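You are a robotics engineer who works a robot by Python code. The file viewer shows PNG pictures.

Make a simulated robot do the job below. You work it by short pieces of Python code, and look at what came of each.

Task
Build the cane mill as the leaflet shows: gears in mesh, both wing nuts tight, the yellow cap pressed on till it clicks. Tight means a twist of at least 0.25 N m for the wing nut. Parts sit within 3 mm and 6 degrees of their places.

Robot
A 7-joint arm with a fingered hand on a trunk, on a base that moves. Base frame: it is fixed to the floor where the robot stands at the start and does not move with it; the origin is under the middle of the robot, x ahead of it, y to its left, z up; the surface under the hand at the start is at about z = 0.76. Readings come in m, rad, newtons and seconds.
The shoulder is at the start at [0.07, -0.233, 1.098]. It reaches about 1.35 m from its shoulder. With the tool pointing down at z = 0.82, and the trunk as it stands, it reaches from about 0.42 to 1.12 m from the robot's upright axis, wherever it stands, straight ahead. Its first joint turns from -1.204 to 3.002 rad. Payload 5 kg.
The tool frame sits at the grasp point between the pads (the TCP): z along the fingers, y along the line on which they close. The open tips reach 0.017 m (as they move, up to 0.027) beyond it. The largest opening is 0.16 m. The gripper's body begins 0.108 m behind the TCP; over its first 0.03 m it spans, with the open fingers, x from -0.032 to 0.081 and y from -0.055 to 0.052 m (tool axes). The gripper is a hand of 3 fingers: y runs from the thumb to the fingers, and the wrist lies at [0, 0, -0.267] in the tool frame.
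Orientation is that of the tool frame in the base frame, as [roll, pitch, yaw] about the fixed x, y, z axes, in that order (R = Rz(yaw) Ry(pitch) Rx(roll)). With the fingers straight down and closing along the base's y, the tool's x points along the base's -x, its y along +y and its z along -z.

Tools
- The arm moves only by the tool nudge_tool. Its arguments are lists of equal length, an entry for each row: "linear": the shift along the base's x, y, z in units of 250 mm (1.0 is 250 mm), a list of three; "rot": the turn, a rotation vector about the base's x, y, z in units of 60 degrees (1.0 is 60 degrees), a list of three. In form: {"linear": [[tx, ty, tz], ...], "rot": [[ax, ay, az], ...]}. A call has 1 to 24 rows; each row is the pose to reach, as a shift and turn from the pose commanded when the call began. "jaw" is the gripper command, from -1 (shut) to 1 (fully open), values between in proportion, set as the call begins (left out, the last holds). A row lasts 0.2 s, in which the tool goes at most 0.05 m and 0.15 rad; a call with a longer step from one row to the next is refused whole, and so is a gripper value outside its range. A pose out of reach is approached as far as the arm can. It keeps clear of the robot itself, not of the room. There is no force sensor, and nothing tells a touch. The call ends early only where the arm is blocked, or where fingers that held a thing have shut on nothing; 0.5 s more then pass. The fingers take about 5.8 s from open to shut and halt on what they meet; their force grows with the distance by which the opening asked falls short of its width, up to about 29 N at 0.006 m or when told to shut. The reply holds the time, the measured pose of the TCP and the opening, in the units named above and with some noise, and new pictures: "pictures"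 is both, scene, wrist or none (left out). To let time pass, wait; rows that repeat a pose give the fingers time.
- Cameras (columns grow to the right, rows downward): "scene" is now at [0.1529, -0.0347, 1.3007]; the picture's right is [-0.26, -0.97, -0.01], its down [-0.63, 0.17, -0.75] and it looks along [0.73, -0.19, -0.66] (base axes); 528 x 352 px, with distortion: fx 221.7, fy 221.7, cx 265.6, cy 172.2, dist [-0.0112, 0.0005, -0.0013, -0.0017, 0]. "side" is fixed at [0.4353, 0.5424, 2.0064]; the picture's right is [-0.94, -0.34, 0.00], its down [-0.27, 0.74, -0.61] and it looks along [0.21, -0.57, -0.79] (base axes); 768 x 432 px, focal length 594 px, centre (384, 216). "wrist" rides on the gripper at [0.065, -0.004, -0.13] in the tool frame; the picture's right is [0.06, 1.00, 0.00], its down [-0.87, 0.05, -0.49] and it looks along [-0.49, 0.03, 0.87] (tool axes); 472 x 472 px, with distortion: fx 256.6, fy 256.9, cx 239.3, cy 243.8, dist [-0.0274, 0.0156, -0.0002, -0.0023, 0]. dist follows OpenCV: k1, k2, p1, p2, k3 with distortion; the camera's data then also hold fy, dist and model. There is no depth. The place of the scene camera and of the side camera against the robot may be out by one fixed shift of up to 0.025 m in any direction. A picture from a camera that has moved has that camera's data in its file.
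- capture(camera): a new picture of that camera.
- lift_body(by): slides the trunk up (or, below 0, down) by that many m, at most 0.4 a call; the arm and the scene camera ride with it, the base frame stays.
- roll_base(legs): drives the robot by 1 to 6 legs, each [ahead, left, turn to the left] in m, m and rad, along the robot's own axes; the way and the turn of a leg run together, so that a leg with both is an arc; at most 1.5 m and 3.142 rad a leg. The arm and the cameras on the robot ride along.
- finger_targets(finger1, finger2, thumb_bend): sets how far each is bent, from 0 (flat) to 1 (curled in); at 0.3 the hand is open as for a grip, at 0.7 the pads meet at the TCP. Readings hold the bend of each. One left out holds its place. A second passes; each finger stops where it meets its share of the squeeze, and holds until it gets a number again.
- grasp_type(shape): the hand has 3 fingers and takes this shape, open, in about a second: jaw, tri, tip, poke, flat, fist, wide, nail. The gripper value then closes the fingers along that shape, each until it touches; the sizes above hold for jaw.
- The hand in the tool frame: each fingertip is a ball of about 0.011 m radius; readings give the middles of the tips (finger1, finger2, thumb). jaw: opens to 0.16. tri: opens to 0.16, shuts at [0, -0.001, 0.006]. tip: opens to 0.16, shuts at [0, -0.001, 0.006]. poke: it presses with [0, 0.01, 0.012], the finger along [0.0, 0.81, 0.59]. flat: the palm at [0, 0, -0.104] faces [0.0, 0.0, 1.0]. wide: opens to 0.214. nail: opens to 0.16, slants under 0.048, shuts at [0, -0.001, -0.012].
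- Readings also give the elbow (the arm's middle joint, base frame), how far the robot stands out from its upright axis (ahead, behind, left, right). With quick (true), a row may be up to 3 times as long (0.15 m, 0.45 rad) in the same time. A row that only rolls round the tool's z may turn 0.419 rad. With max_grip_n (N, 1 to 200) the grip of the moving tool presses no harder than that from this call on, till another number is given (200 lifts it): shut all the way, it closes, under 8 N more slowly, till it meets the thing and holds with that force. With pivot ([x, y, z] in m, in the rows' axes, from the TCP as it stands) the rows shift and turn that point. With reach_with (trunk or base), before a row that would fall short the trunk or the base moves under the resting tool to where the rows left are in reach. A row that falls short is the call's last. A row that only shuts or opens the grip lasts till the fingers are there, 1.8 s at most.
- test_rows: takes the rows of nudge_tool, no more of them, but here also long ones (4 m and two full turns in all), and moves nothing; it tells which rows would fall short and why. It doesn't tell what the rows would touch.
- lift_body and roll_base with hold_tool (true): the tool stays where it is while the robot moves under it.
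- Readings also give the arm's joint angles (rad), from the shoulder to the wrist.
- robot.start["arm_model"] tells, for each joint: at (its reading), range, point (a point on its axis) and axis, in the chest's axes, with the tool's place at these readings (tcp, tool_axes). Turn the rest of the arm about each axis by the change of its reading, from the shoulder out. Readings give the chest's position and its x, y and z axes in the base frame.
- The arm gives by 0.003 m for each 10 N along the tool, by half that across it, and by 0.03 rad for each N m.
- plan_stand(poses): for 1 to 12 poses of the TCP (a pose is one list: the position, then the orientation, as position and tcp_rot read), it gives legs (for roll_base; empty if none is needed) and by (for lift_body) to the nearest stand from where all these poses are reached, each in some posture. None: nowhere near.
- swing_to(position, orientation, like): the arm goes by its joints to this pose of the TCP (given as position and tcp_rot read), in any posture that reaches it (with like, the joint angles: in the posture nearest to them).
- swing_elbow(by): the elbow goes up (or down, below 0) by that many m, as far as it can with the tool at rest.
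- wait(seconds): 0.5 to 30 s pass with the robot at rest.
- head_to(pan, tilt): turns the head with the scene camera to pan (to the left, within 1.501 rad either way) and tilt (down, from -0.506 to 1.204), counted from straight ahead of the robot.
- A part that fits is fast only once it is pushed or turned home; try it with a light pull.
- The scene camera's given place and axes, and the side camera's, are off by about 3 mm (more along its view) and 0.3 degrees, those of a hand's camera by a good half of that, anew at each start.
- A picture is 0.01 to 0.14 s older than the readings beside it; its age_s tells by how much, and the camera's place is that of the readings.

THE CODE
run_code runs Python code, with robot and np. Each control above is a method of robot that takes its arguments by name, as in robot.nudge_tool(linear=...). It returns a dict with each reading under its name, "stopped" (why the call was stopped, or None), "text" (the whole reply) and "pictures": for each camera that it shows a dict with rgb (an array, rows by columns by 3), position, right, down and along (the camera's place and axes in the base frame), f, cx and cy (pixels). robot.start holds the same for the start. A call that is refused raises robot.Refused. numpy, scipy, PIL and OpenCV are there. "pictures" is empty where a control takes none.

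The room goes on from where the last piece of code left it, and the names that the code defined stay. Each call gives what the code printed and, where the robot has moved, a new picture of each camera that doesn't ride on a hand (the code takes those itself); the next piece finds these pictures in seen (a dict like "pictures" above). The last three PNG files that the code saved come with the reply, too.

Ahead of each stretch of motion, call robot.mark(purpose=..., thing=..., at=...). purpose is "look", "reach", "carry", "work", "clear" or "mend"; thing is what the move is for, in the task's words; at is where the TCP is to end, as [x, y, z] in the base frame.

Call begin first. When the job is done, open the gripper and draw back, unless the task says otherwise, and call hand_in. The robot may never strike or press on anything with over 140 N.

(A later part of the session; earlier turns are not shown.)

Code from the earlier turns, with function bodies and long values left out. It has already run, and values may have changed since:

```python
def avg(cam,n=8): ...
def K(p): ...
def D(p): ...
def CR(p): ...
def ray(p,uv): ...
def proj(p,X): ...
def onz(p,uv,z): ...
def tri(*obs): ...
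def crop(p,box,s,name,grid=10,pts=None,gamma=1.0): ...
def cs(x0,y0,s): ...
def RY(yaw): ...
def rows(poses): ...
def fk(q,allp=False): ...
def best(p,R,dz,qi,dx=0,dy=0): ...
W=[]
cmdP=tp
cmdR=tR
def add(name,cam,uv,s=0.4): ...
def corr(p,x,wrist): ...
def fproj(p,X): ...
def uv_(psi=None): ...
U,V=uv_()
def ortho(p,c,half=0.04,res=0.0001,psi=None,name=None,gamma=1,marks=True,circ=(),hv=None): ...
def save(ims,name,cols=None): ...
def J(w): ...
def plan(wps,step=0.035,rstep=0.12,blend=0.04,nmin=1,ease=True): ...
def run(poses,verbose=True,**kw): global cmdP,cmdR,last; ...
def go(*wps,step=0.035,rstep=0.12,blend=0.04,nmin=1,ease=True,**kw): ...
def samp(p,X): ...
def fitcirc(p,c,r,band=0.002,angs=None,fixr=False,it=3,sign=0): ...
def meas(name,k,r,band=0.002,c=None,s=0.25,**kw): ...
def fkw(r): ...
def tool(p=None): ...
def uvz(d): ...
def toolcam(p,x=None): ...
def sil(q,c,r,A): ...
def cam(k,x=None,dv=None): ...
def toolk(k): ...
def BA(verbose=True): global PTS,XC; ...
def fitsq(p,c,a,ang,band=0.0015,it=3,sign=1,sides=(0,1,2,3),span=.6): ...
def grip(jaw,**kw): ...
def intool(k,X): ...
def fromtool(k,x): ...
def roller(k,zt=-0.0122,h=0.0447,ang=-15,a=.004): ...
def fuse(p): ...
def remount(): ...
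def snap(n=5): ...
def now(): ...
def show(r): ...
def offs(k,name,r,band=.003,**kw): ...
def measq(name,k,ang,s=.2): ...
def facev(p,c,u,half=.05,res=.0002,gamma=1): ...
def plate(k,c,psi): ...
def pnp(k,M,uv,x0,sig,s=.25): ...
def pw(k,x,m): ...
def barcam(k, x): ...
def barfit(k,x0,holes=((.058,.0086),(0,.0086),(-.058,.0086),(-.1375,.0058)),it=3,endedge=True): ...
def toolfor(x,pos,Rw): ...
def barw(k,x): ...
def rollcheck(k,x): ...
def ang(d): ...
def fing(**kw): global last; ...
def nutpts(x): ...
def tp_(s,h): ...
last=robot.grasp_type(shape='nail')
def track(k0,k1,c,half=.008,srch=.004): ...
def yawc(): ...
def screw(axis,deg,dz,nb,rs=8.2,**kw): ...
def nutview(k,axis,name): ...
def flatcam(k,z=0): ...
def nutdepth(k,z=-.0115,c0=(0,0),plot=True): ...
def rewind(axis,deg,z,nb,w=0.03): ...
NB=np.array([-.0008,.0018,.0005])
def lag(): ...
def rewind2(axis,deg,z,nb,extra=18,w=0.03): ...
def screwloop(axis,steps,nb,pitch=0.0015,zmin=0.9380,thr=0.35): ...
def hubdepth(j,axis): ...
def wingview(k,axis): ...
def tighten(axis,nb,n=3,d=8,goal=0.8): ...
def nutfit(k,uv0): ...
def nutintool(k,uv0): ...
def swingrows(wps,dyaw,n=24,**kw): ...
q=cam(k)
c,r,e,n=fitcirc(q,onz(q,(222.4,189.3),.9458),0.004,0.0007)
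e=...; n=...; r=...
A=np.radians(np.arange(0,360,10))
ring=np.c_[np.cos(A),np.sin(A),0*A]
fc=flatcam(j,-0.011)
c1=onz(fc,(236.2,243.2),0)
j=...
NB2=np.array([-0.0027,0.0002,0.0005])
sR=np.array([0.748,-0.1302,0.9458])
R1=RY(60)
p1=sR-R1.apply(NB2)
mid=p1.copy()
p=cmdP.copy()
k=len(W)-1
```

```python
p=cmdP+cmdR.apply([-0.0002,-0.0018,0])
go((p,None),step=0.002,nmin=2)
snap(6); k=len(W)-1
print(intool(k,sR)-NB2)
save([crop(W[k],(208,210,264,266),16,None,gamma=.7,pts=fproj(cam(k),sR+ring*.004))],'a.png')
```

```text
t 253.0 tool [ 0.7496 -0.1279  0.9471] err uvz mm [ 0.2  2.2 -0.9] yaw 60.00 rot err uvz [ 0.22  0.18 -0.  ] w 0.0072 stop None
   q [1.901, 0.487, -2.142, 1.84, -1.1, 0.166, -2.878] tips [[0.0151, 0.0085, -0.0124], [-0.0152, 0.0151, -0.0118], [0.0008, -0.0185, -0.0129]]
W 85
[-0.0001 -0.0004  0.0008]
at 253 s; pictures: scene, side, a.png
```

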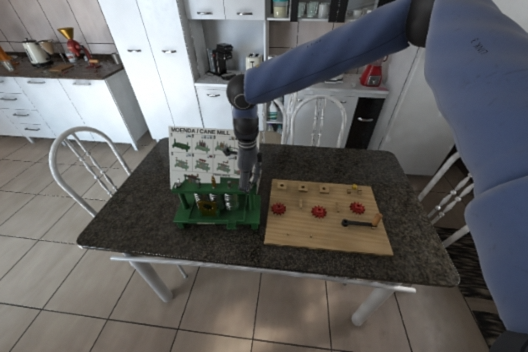

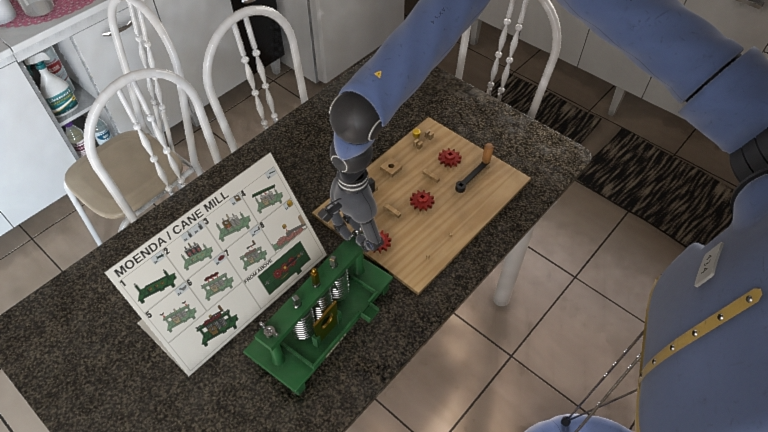

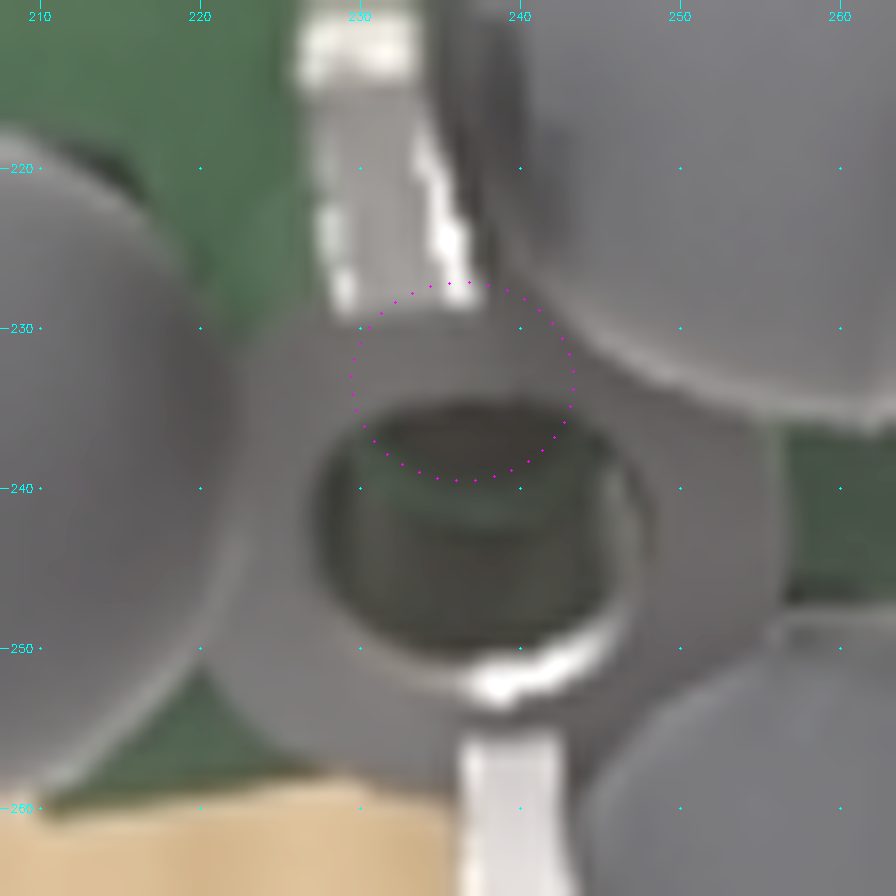

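```python
p=cmdP+cmdR.apply([0.0002,0,0]); p[2]=0.9408
go((p,None),step=0.003,nmin=4)
snap(6); k=len(W)-1
print(intool(k,sR)-NB2)
save([crop(W[k],(208,210,264,266),16,None,gamma=.7,pts=fproj(cam(k),sR+ring*.004)),crop(W[60],(212,206,268,262),16,None,gamma=.7)],'a.png')
```

```text
t 254.3 tool [ 0.7483 -0.1285  0.9425] err uvz mm [1.4 1.1 1.7] yaw 59.92 rot err uvz [ 0.28  0.09 -0.08] w 0.0077 stop None
   q [1.892, 0.485, -2.143, 1.838, -1.096, 0.157, -2.876] tips [[0.0151, 0.0085, -0.0124], [-0.0152, 0.0151, -0.0118], [0.0008, -0.0185, -0.0129]]
W 86
[ 0.0011  0.0004 -0.0038]
at 254 s; pictures: scene, side, a.png
```

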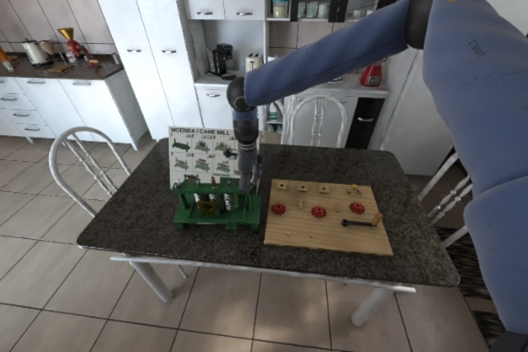

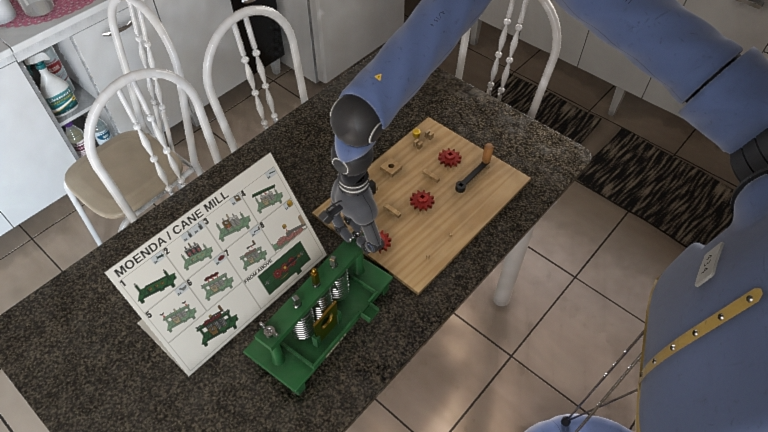

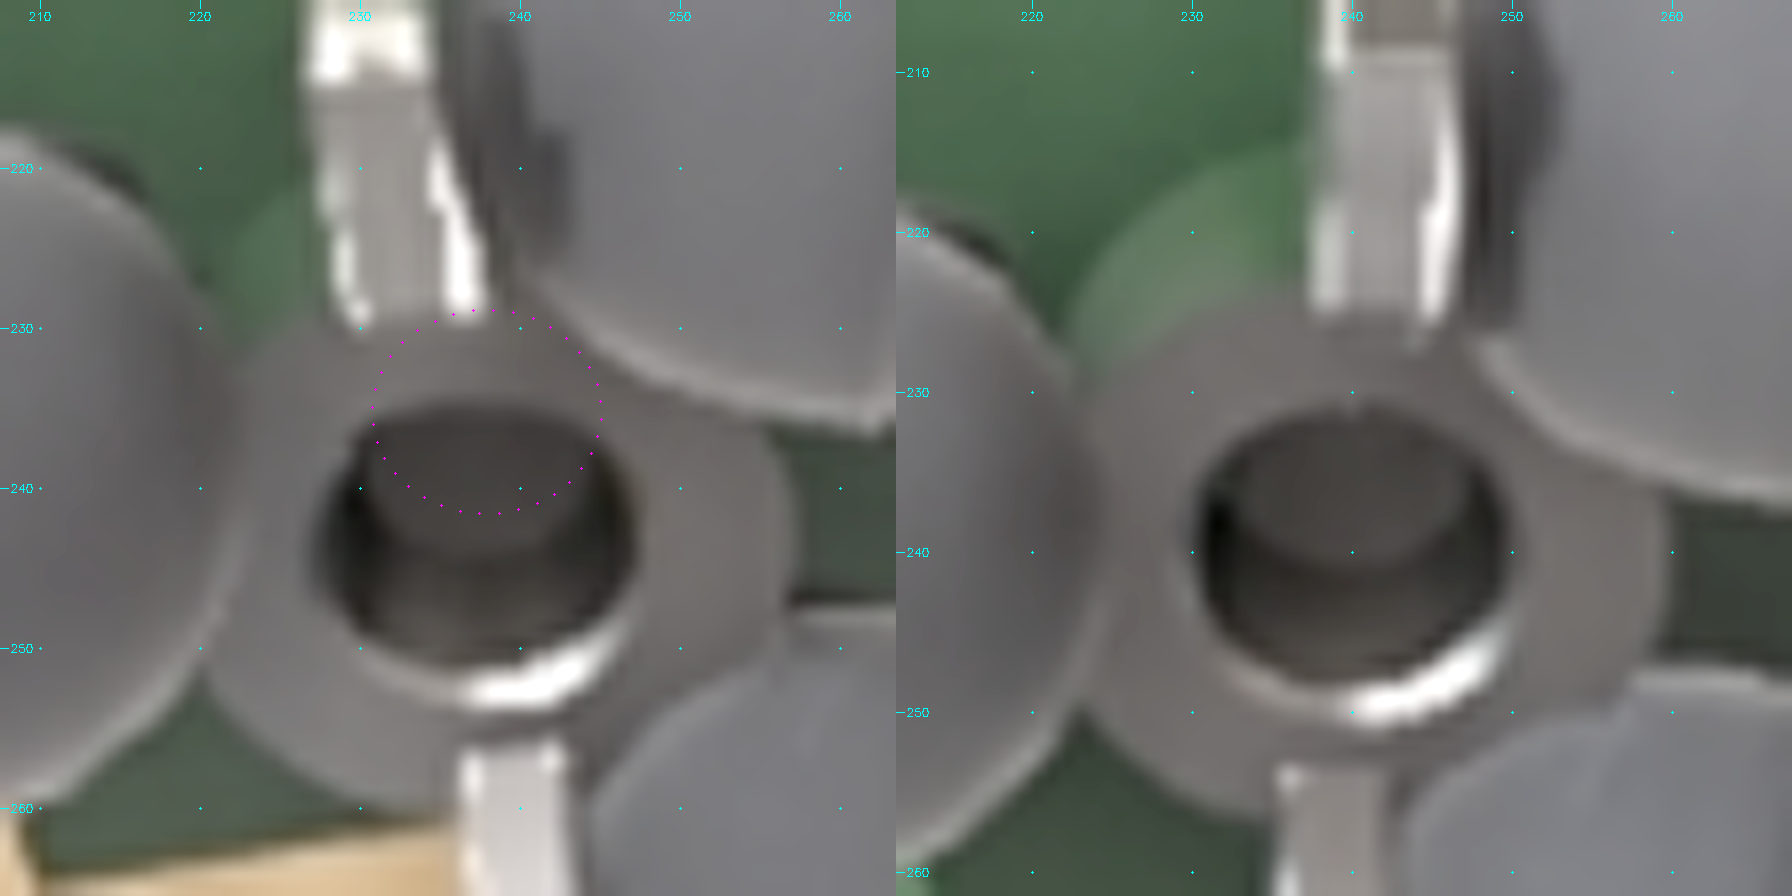

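```python
sR=np.array([0.7477,-0.1304,0.9458])
robot.mark(purpose='work',thing='second wing nut',at=[0.749,-0.128,0.939])
screw(sR,165,-0.0014,NB2,max_grip_n=16); snap(4); k1=len(W)-1; print(intool(k1,sR)-NB2, hubdepth(k1,sR))
if not last['stopped'] and abs(lag()[0])<0.4:
    screw(sR,min(175,np.degrees(2.88-last['joint angles'][6])),-0.0007,NB2); snap(4); print(intool(len(W)-1,sR)-NB2, hubdepth(len(W)-1,sR))
save([crop(W[j],(200,200,280,290),10,None,gamma=.7,pts=fproj(cam(j),sR+ring*.004)) for j in range(k1,len(W))],'a.png')
```

```text
t 259.0 tool [ 0.748  -0.1325  0.9399] err uvz mm [-0.7  0.6  0.5] yaw -104.97 rot err uvz [-0.17  0.36  0.03] w 0.0062 stop None
   q [1.789, 0.539, -1.988, 1.82, -1.229, 0.105, -0.047] tips [[0.0151, 0.0082, -0.0113], [-0.0152, 0.0151, -0.0118], [0.0006, -0.0181, -0.0141]]
W 87
[ 0.0007  0.0006 -0.0064] (array([ 0.7479, -0.1299,  0.9458]), np.float64(0.026253568129097973), np.float64(0.004996824804459505), np.float64(0.20847579985443146), np.float64(2.143408607437744))
t 263.6 tool [ 0.7471 -0.1288  0.9398] err uvz mm [ 1.2 -0.2  1.1] yaw 87.32 rot err uvz [0.2  0.07 0.03] w 0.0056 stop None
   q [1.772, 0.538, -1.962, 1.82, -1.251, 0.089, 2.882] tips [[0.015, 0.0072, -0.0124], [-0.0152, 0.0151, -0.0118], [0.0006, -0.0181, -0.0141]]
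W 88
[ 0.0011  0.0005 -0.0065] (array([ 0.747 , -0.1317,  0.9458]), np.float64(0.06616726806907107), np.float64(0.005135941673858735), np.float64(0.25073626418123907), np.float64(2.173195091458796))
at 264 s; pictures: scene, side, a.png
```

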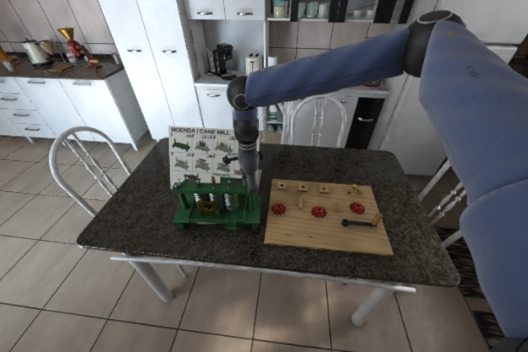

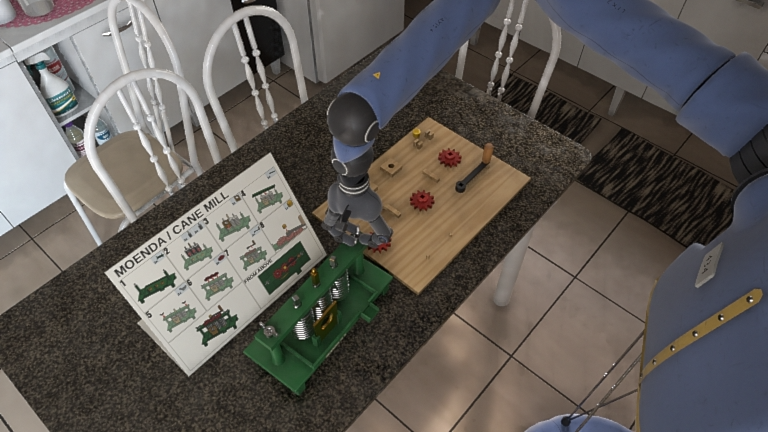

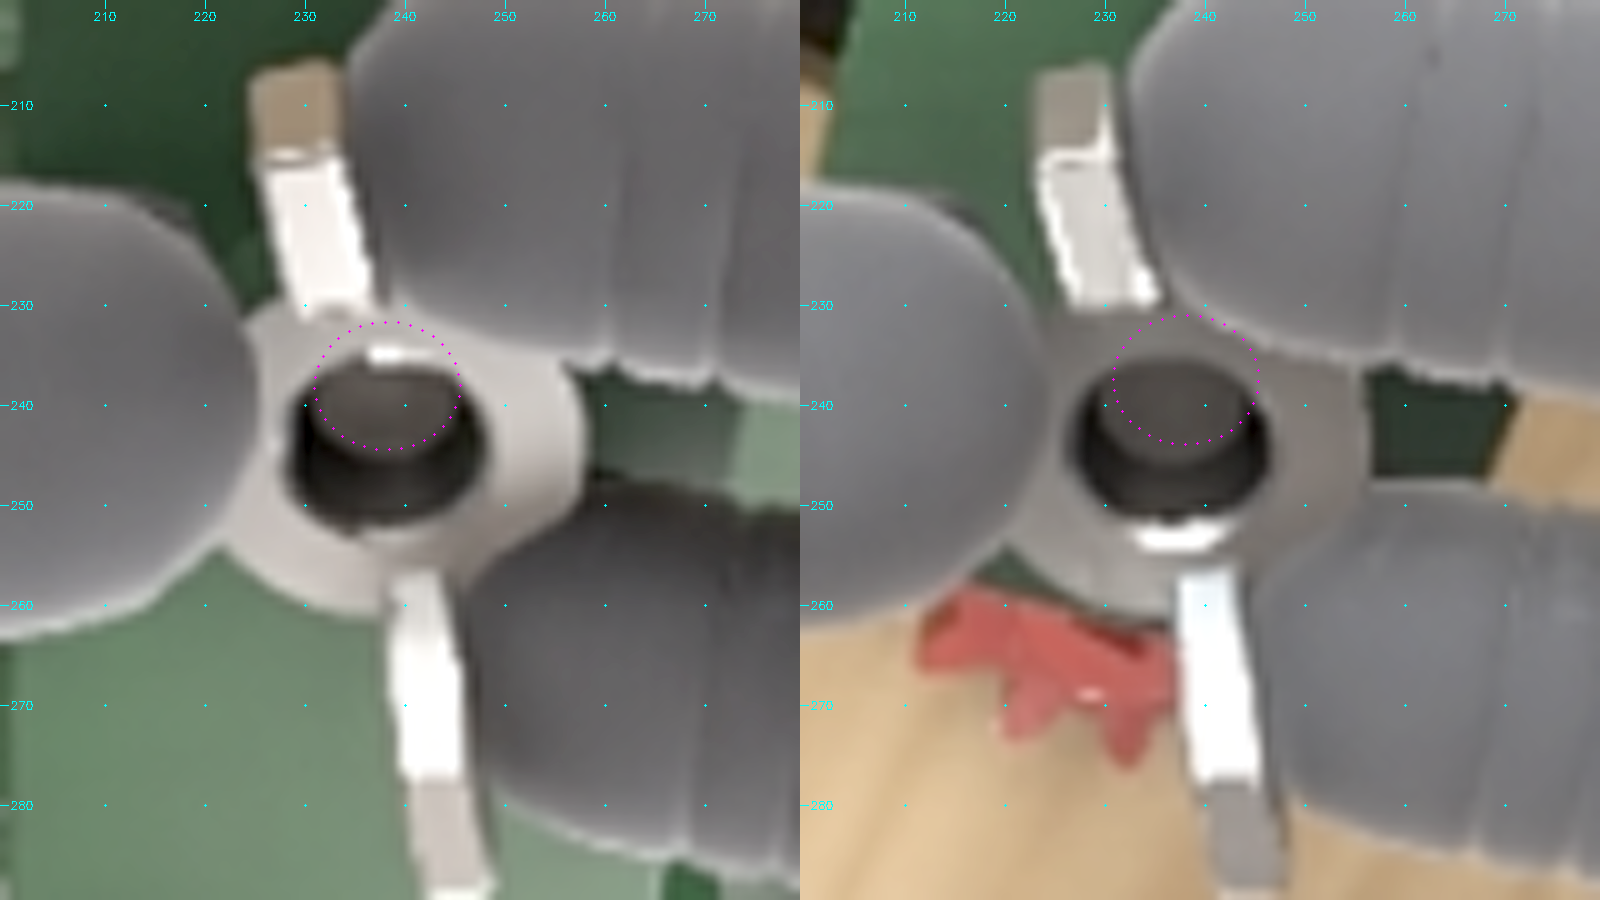

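```python
N0=np.zeros(3); turned=333
def regrip(axis,z,nb,to=63,extra=20,g=16):
    deg=(to-yawc())%360
    r=rewind2(axis,deg,z,nb,extra=extra)
    if r is None: return False
    p1,R1=r; mid=p1.copy(); mid[2]=z+0.022
    go((mid,R1),(p1,None),step=0.015,rstep=0.14,blend=0.008)
    snap(3); e=lag()[1]
    if last['stopped'] or e[2]>2.8: print('high!',e); return False
    grip(-1,max_grip_n=g); return True
robot.mark(purpose='work',thing='second wing nut',at=[0.7477,-0.1304,0.938])
k1=len(W)
if regrip(sR,0.9388,N0):
    screw(sR,170,-0.0007,N0,rs=14); snap(3)
save([crop(W[j],(190,190,290,295),9,None,gamma=.7,pts=fproj(cam(j),sR+ring*.004)) for j in range(k1,len(W))],'a.png')
```

```text
t 269.4 tool [ 0.7487 -0.1306  0.9672] err uvz mm [1.2 1.4 1.4] yaw 63.33 rot err uvz [-0.16 -0.09  0.33] w 0.0306 stop None
   q [2.168, 0.281, -2.557, 1.88, -0.675, 0.333, -2.787] tips [[0.0145, 0.0261, -0.0116], [-0.0155, 0.0262, -0.0119], [0.0004, -0.0275, -0.0127]]
extra 8.026761414789405
t 270.9 tool [ 0.7473 -0.1319  0.9382] err uvz mm [ 1.5  0.  -0.6] yaw 70.92 rot err uvz [-0.2   0.02 -0.1 ] w 0.0306 stop None
   q [2.053, 0.367, -2.423, 1.859, -0.824, 0.258, -2.985] tips [[0.0145, 0.0261, -0.0116], [-0.0155, 0.0262, -0.0119], [0.0004, -0.0275, -0.0127]]
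W 89
t 272.8 tool [ 0.7478 -0.1317  0.9372] err uvz mm [ 1.3  0.4 -1.6] yaw 70.94 rot err uvz [-0.17 -0.05 -0.09] w 0.0143 stop None
   q [2.053, 0.365, -2.424, 1.859, -0.822, 0.258, -2.985] tips [[0.0154, 0.0127, -0.0127], [-0.0144, 0.0203, -0.0126], [0.0001, -0.019, -0.0141]]
t 275.8 tool [ 0.7492 -0.1333  0.9374] err uvz mm [ 2.3  2.3 -0.7] yaw -99.39 rot err uvz [-0.37 -0.01 -0.41] w 0.0068 stop None
   q [1.792, 0.534, -1.998, 1.819, -1.222, 0.108, -0.145] tips [[0.0154, 0.0082, -0.0132], [-0.0157, 0.0157, -0.0124], [0.0, -0.0163, -0.0128]]
W 90
at 276 s; pictures: scene, side, a.png
```

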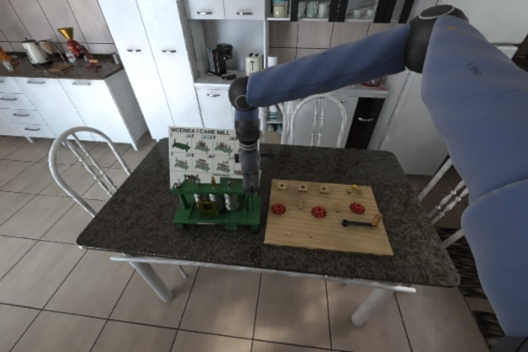

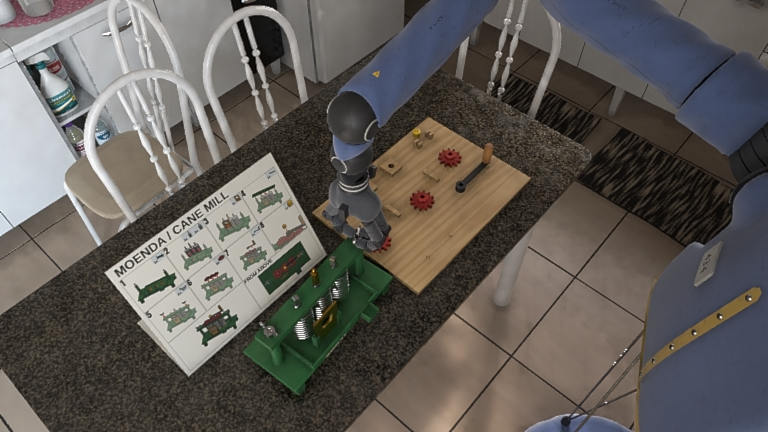

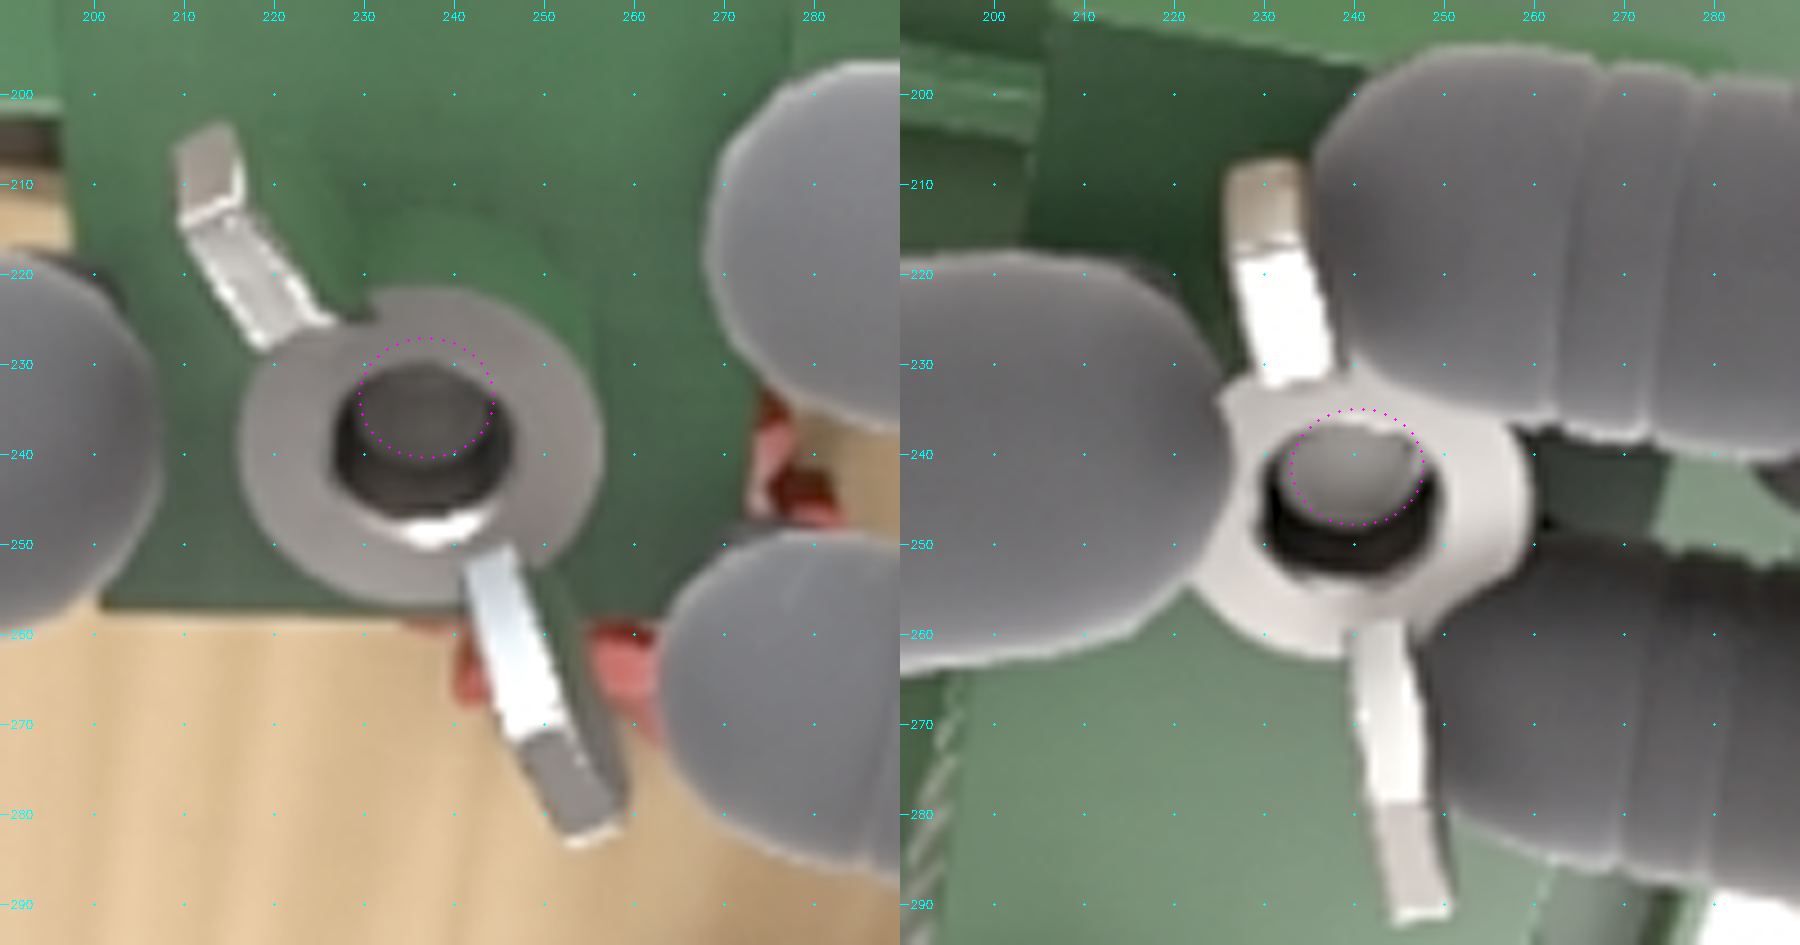

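```python
NBm=np.array([-0.0014,0.0015,0.0005]); RS=14
try: screw(sR,175,-0.0006,NBm,rs=RS)
except robot.Refused as e:
    print(e); RS=8.2; screw(sR,175,-0.0006,NBm,rs=RS)
k1=len(W); snap(3); print(hubdepth(len(W)-1,sR), yawc())
if not last['stopped'] and abs(lag()[0])<0.45 and regrip(sR,0.9380,NBm):
    screw(sR,(yawc()-85)%360,-0.0006,NBm,rs=14.5 if RS>10 else RS); snap(3); print(hubdepth(len(W)-1,sR))
save([crop(W[j],(190,190,290,295),6.5,None,gamma=.7,pts=fproj(cam(j),sR+ring*.004)) for j in range(k1,len(W))],'a.png')
```

```text
row 1 steps farther than a row can; nothing moved
t 280.6 tool [ 0.7459 -0.1283  0.9369] err uvz mm [-0.5 -0.6 -0.6] yaw 85.94 rot err uvz [-0.12  0.12 -0.08] w 0.0065 stop None
   q [1.768, 0.538, -1.965, 1.82, -1.244, 0.091, 2.906] tips [[0.0148, 0.009, -0.0132], [-0.0157, 0.0157, -0.0124], [0.0008, -0.0167, -0.0141]]
W 91
(array([ 0.7476, -0.1319,  0.9458]), np.float64(0.02707402313969695), np.float64(0.0053391084360902485), np.float64(0.11564319730208951), np.float64(3.1123122091988926)) 86.0267614147894
t 286.6 tool [ 0.7485 -0.1289  0.9666] err uvz mm [-0.3  1.8  1.6] yaw 63.06 rot err uvz [-0.11  0.04  0.06] w 0.03 stop None
   q [2.168, 0.279, -2.559, 1.88, -0.67, 0.333, -2.78] tips [[0.0152, 0.0257, -0.0118], [-0.0158, 0.0251, -0.0111], [0.0004, -0.0267, -0.0133]]
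extra 8.026761414789405
t 288.0 tool [ 0.7476 -0.1291  0.9385] err uvz mm [0.3 1.  0.5] yaw 71.05 rot err uvz [-0.1   0.09  0.03] w 0.03 stop None
   q [2.049, 0.367, -2.417, 1.857, -0.827, 0.255, -2.986] tips [[0.0152, 0.0257, -0.0118], [-0.0158, 0.0251, -0.0111], [0.0004, -0.0267, -0.0133]]
W 92
t 290.1 tool [ 0.747  -0.1286  0.9369] err uvz mm [-0.1  0.3 -1.1] yaw 71.17 rot err uvz [-0.15  0.06  0.14] w 0.0107 stop None
   q [2.049, 0.365, -2.417, 1.857, -0.827, 0.253, -2.986] tips [[0.0149, 0.0088, -0.0128], [-0.015, 0.0189, -0.012], [0.0006, -0.0191, -0.0134]]
t 299.6 tool [ 0.7463 -0.1281  0.9378] err uvz mm [-0.7 -0.2  0.4] yaw 84.82 rot err uvz [-0.04  0.17 -0.18] w 0.0063 stop None
   q [1.759, 0.539, -1.953, 1.819, -1.253, 0.084, 2.922] tips [[0.0159, 0.0067, -0.0114], [-0.0146, 0.0174, -0.0121], [-0.0004, -0.0163, -0.0141]]
W 93
(array([ 0.7474, -0.1323,  0.9458]), np.float64(0.07858966546357443), np.float64(0.005261882537930487), np.float64(0.0888726718014164), np.float64(1.463126452134493))
at 300 s; pictures: scene, side, a.png
```

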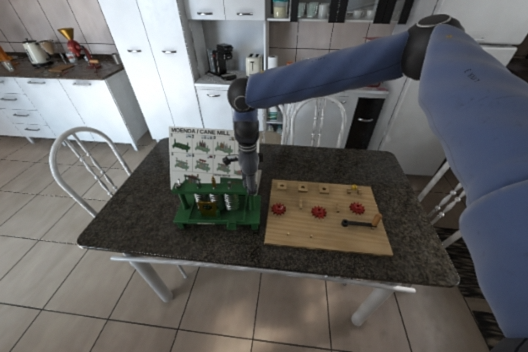

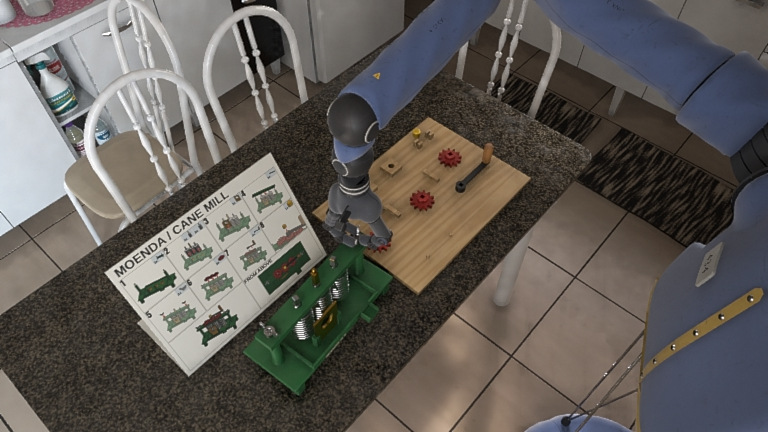

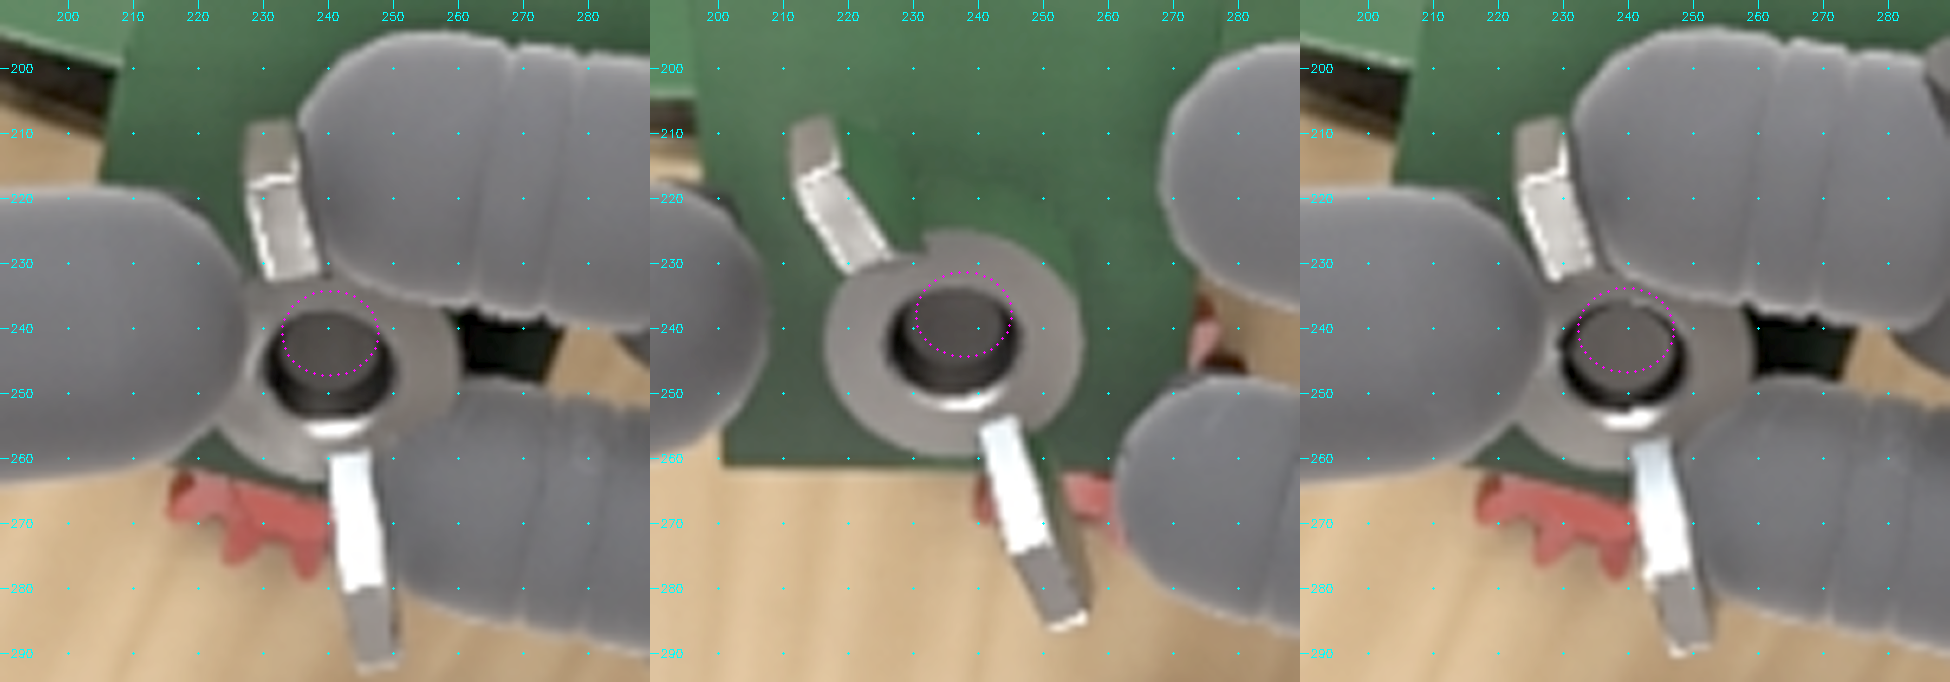

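```python
robot.mark(purpose='work',thing='second wing nut',at=[0.7465,-0.1288,0.937])
sR=np.array([0.7476,-0.1308,0.9458])
k1=len(W)
if regrip(sR,0.9376,NBm,g=22):
    screw(sR,190,-0.0004,NBm)
    ims=screwloop(sR,[82,41,41],NBm,zmin=0.9372)
    snap(3); print(hubdepth(len(W)-1,sR))
    save(ims,'a.png',4)
```

```text
t 305.3 tool [ 0.7476 -0.1296  0.9646] err uvz mm [ 0.4  1.1 -0. ] yaw 63.28 rot err uvz [-0.21  0.    0.28] w 0.0308 stop None
   q [2.164, 0.279, -2.559, 1.88, -0.668, 0.332, -2.784] tips [[0.0156, 0.0259, -0.0123], [-0.0149, 0.0249, -0.0121], [0.0007, -0.0261, -0.0128]]
extra 8.026761414789405
t 306.8 tool [ 0.7452 -0.1305  0.9388] err uvz mm [ 1.8 -1.   1.2] yaw 70.85 rot err uvz [ 0.05  0.08 -0.18] w 0.0308 stop None
   q [2.053, 0.367, -2.419, 1.866, -0.826, 0.248, -2.979] tips [[0.0156, 0.0259, -0.0123], [-0.0149, 0.0249, -0.0121], [0.0007, -0.0261, -0.0128]]
W 94
t 308.7 tool [ 0.7459 -0.1297  0.9384] err uvz mm [ 0.9 -0.5  0.8] yaw 70.95 rot err uvz [ 0.05  0.08 -0.07] w 0.0148 stop None
   q [2.051, 0.367, -2.419, 1.866, -0.824, 0.248, -2.981] tips [[0.0146, 0.0136, -0.0123], [-0.0153, 0.0231, -0.0126], [-0.0002, -0.0165, -0.0145]]
t 313.9 tool [ 0.7489 -0.1344  0.9389] err uvz mm [1.4 1.1 1.7] yaw -118.76 rot err uvz [ 0.11 -0.04  0.22] w 0.0067 stop None
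   q [1.768, 0.543, -1.962, 1.817, -1.255, 0.089, 0.185] tips [[0.0153, 0.0078, -0.0127], [-0.0151, 0.0175, -0.0131], [0.0, -0.015, -0.014]]
t 316.2 yaw 159 lag 0.07 err [ 0.8 -1.4  1.1] tips [  7.9  17.5 -15. ] q7 1.628 z 0.9377 None
t 317.6 yaw 118 lag 0.06 err [-0.  -1.1  1.3] tips [  7.9  17.5 -15. ] q7 2.342 z 0.9389 None
t 318.7 yaw 86 lag 0.25 err [-1.2 -2.   1.4] tips [  7.9  17.5 -15. ] q7 2.901 z 0.9385 None
W 95
(array([ 0.7468, -0.1313,  0.9458]), np.float64(0.13518395876358902), np.float64(0.005074792067168), np.float64(0.058885557521639806), np.float64(0.26437423592873843))
at 319 s; pictures: scene, side, a.png
```

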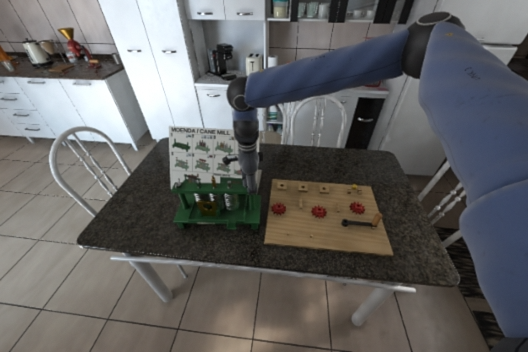

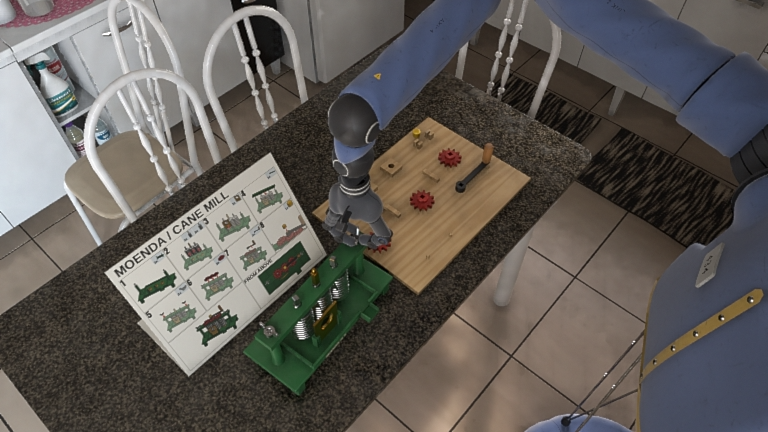

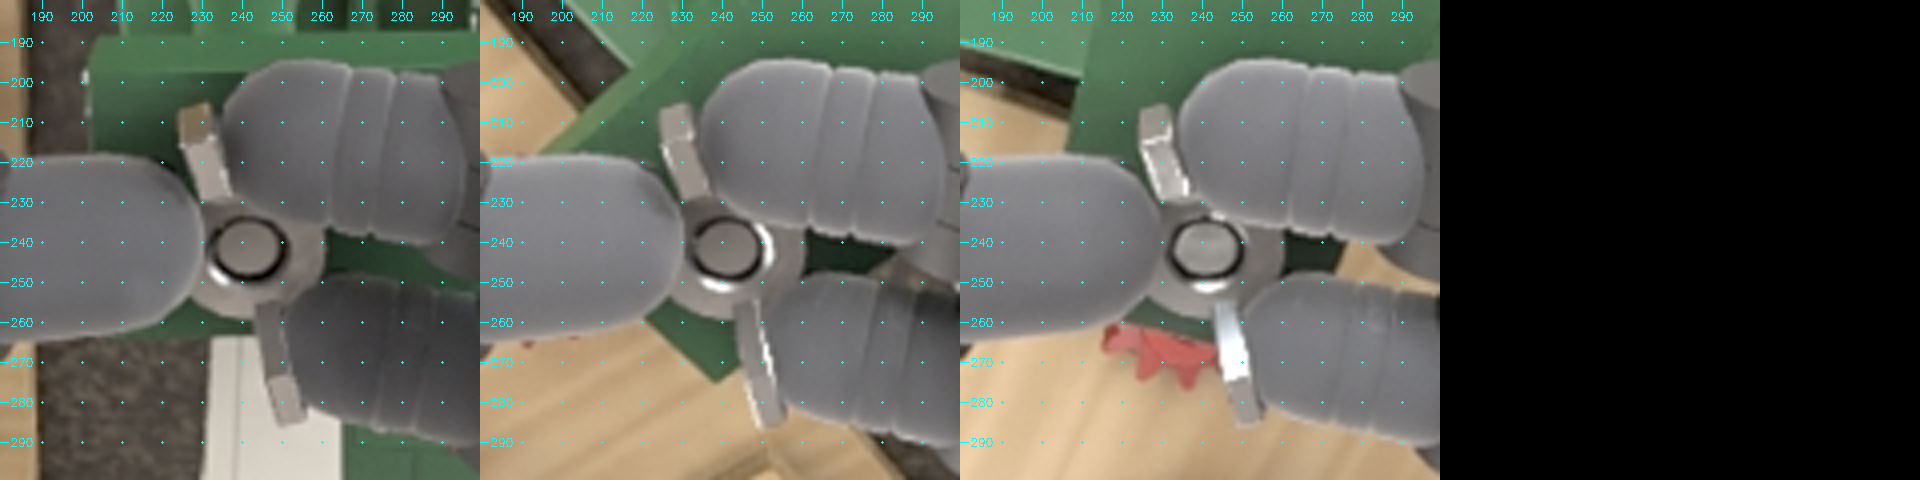

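```python
robot.mark(purpose='work',thing='second wing nut',at=[0.7485,-0.1325,0.937])
if regrip(sR,0.9372,NB,to=-76,extra=0,g=24):
    ims=screwloop(sR,[49,32,24,24,24,24],NB,zmin=0.9370)
    save(ims,'a.png',4)
```

```text
t 323.2 tool [ 0.748  -0.1303  0.9629] err uvz mm [ 0.1  0.1 -1.3] yaw -75.89 rot err uvz [-0.22 -0.22  0.11] w 0.0308 stop None
   q [2.03, 0.417, -2.316, 1.857, -0.944, 0.257, -0.456] tips [[0.0148, 0.0257, -0.0113], [-0.0152, 0.0261, -0.0108], [0.0002, -0.0269, -0.0131]]
extra 0
t 324.7 tool [ 0.7503 -0.1315  0.936 ] err uvz mm [ 0.1  0.8 -1.2] yaw -76.26 rot err uvz [-0.18 -0.15 -0.26] w 0.0308 stop None
   q [1.927, 0.461, -2.211, 1.833, -1.04, 0.187, -0.494] tips [[0.0148, 0.0257, -0.0113], [-0.0152, 0.0261, -0.0108], [0.0002, -0.0269, -0.0131]]
W 96
t 326.6 tool [ 0.7506 -0.131   0.936 ] err uvz mm [-0.4  0.9 -1.2] yaw -76.29 rot err uvz [-0.25 -0.05 -0.29] w 0.0079 stop None
   q [1.925, 0.461, -2.211, 1.831, -1.038, 0.188, -0.494] tips [[0.0147, 0.0106, -0.0116], [-0.0153, 0.0154, -0.0116], [0.0003, -0.0172, -0.0133]]
t 328.2 yaw -125 lag 0.03 err [0.6 0.4 0.3] tips [ 10.5  14.7 -15.9] q7 0.328 z 0.9374 None
t 329.5 yaw -157 lag 0.18 err [ 1.3  0.2 -0.1] tips [ 10.5  14.7 -15.9] q7 0.874 z 0.9373 None
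t 330.6 yaw 179 lag 0.39 err [ 0.4 -1.  -0.3] tips [  7.9  15.5 -15.9] q7 1.285 z 0.9357 None
RESISTANCE
at 331 s; pictures: scene, side, a.png
```

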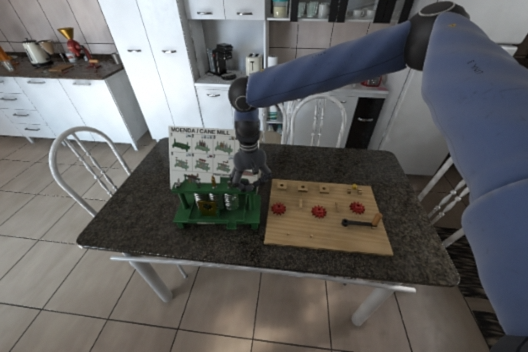

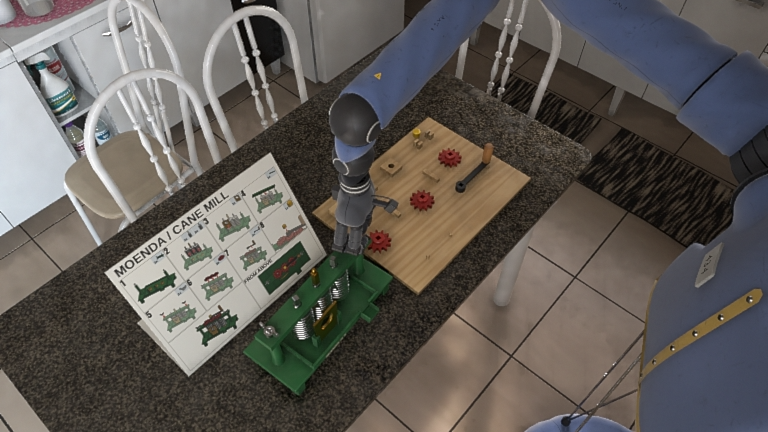

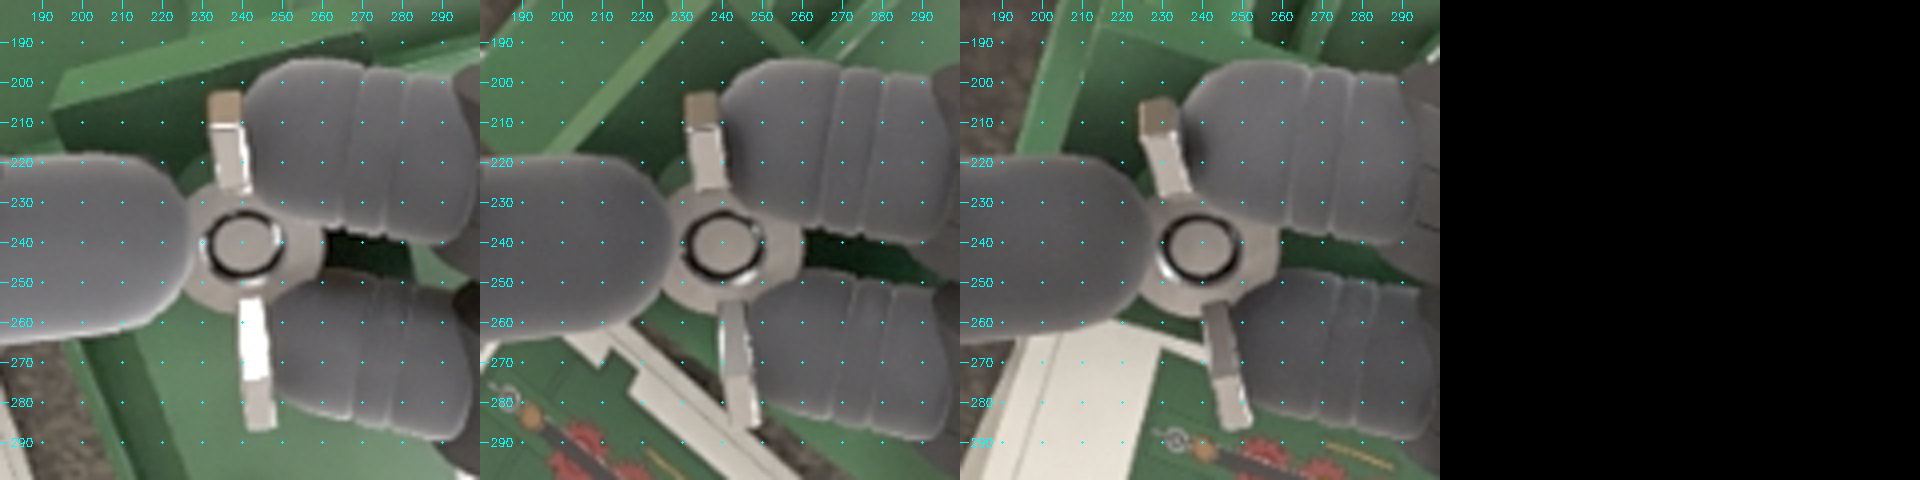

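```python
snap(3); ims=[ortho(cam(-1),sR,.04,.000125,gamma=.7)]
ims+=tighten(sR,NB,n=1,d=16,goal=1.05)
if lag()[0]<1.1: ims+=tighten(sR,NB,n=1,d=10,goal=1.05)
save(ims,'a.png',3)
```

```text
W 97
t 331.7 yaw 163 lag 0.80 err [ 0.6 -2.6 -0.5] tips [[15.0, 6.5, -14.200000000000001], [-15.0, 16.5, -11.799999999999999], [-0.2, -15.9, -14.1]] q [1.778, 0.541, -1.979, 1.826, -1.237, 0.096, 1.548] None
W 98
t 332.7 yaw 153 lag 1.38 err [ 0.3 -2.1  0.8] tips [[14.8, 5.4, -12.9], [-15.5, 18.1, -10.6], [-0.2, -15.9, -14.1]] q [1.775, 0.539, -1.972, 1.826, -1.246, 0.089, 1.716] None
W 99
at 333 s; pictures: scene, side, a.png
```

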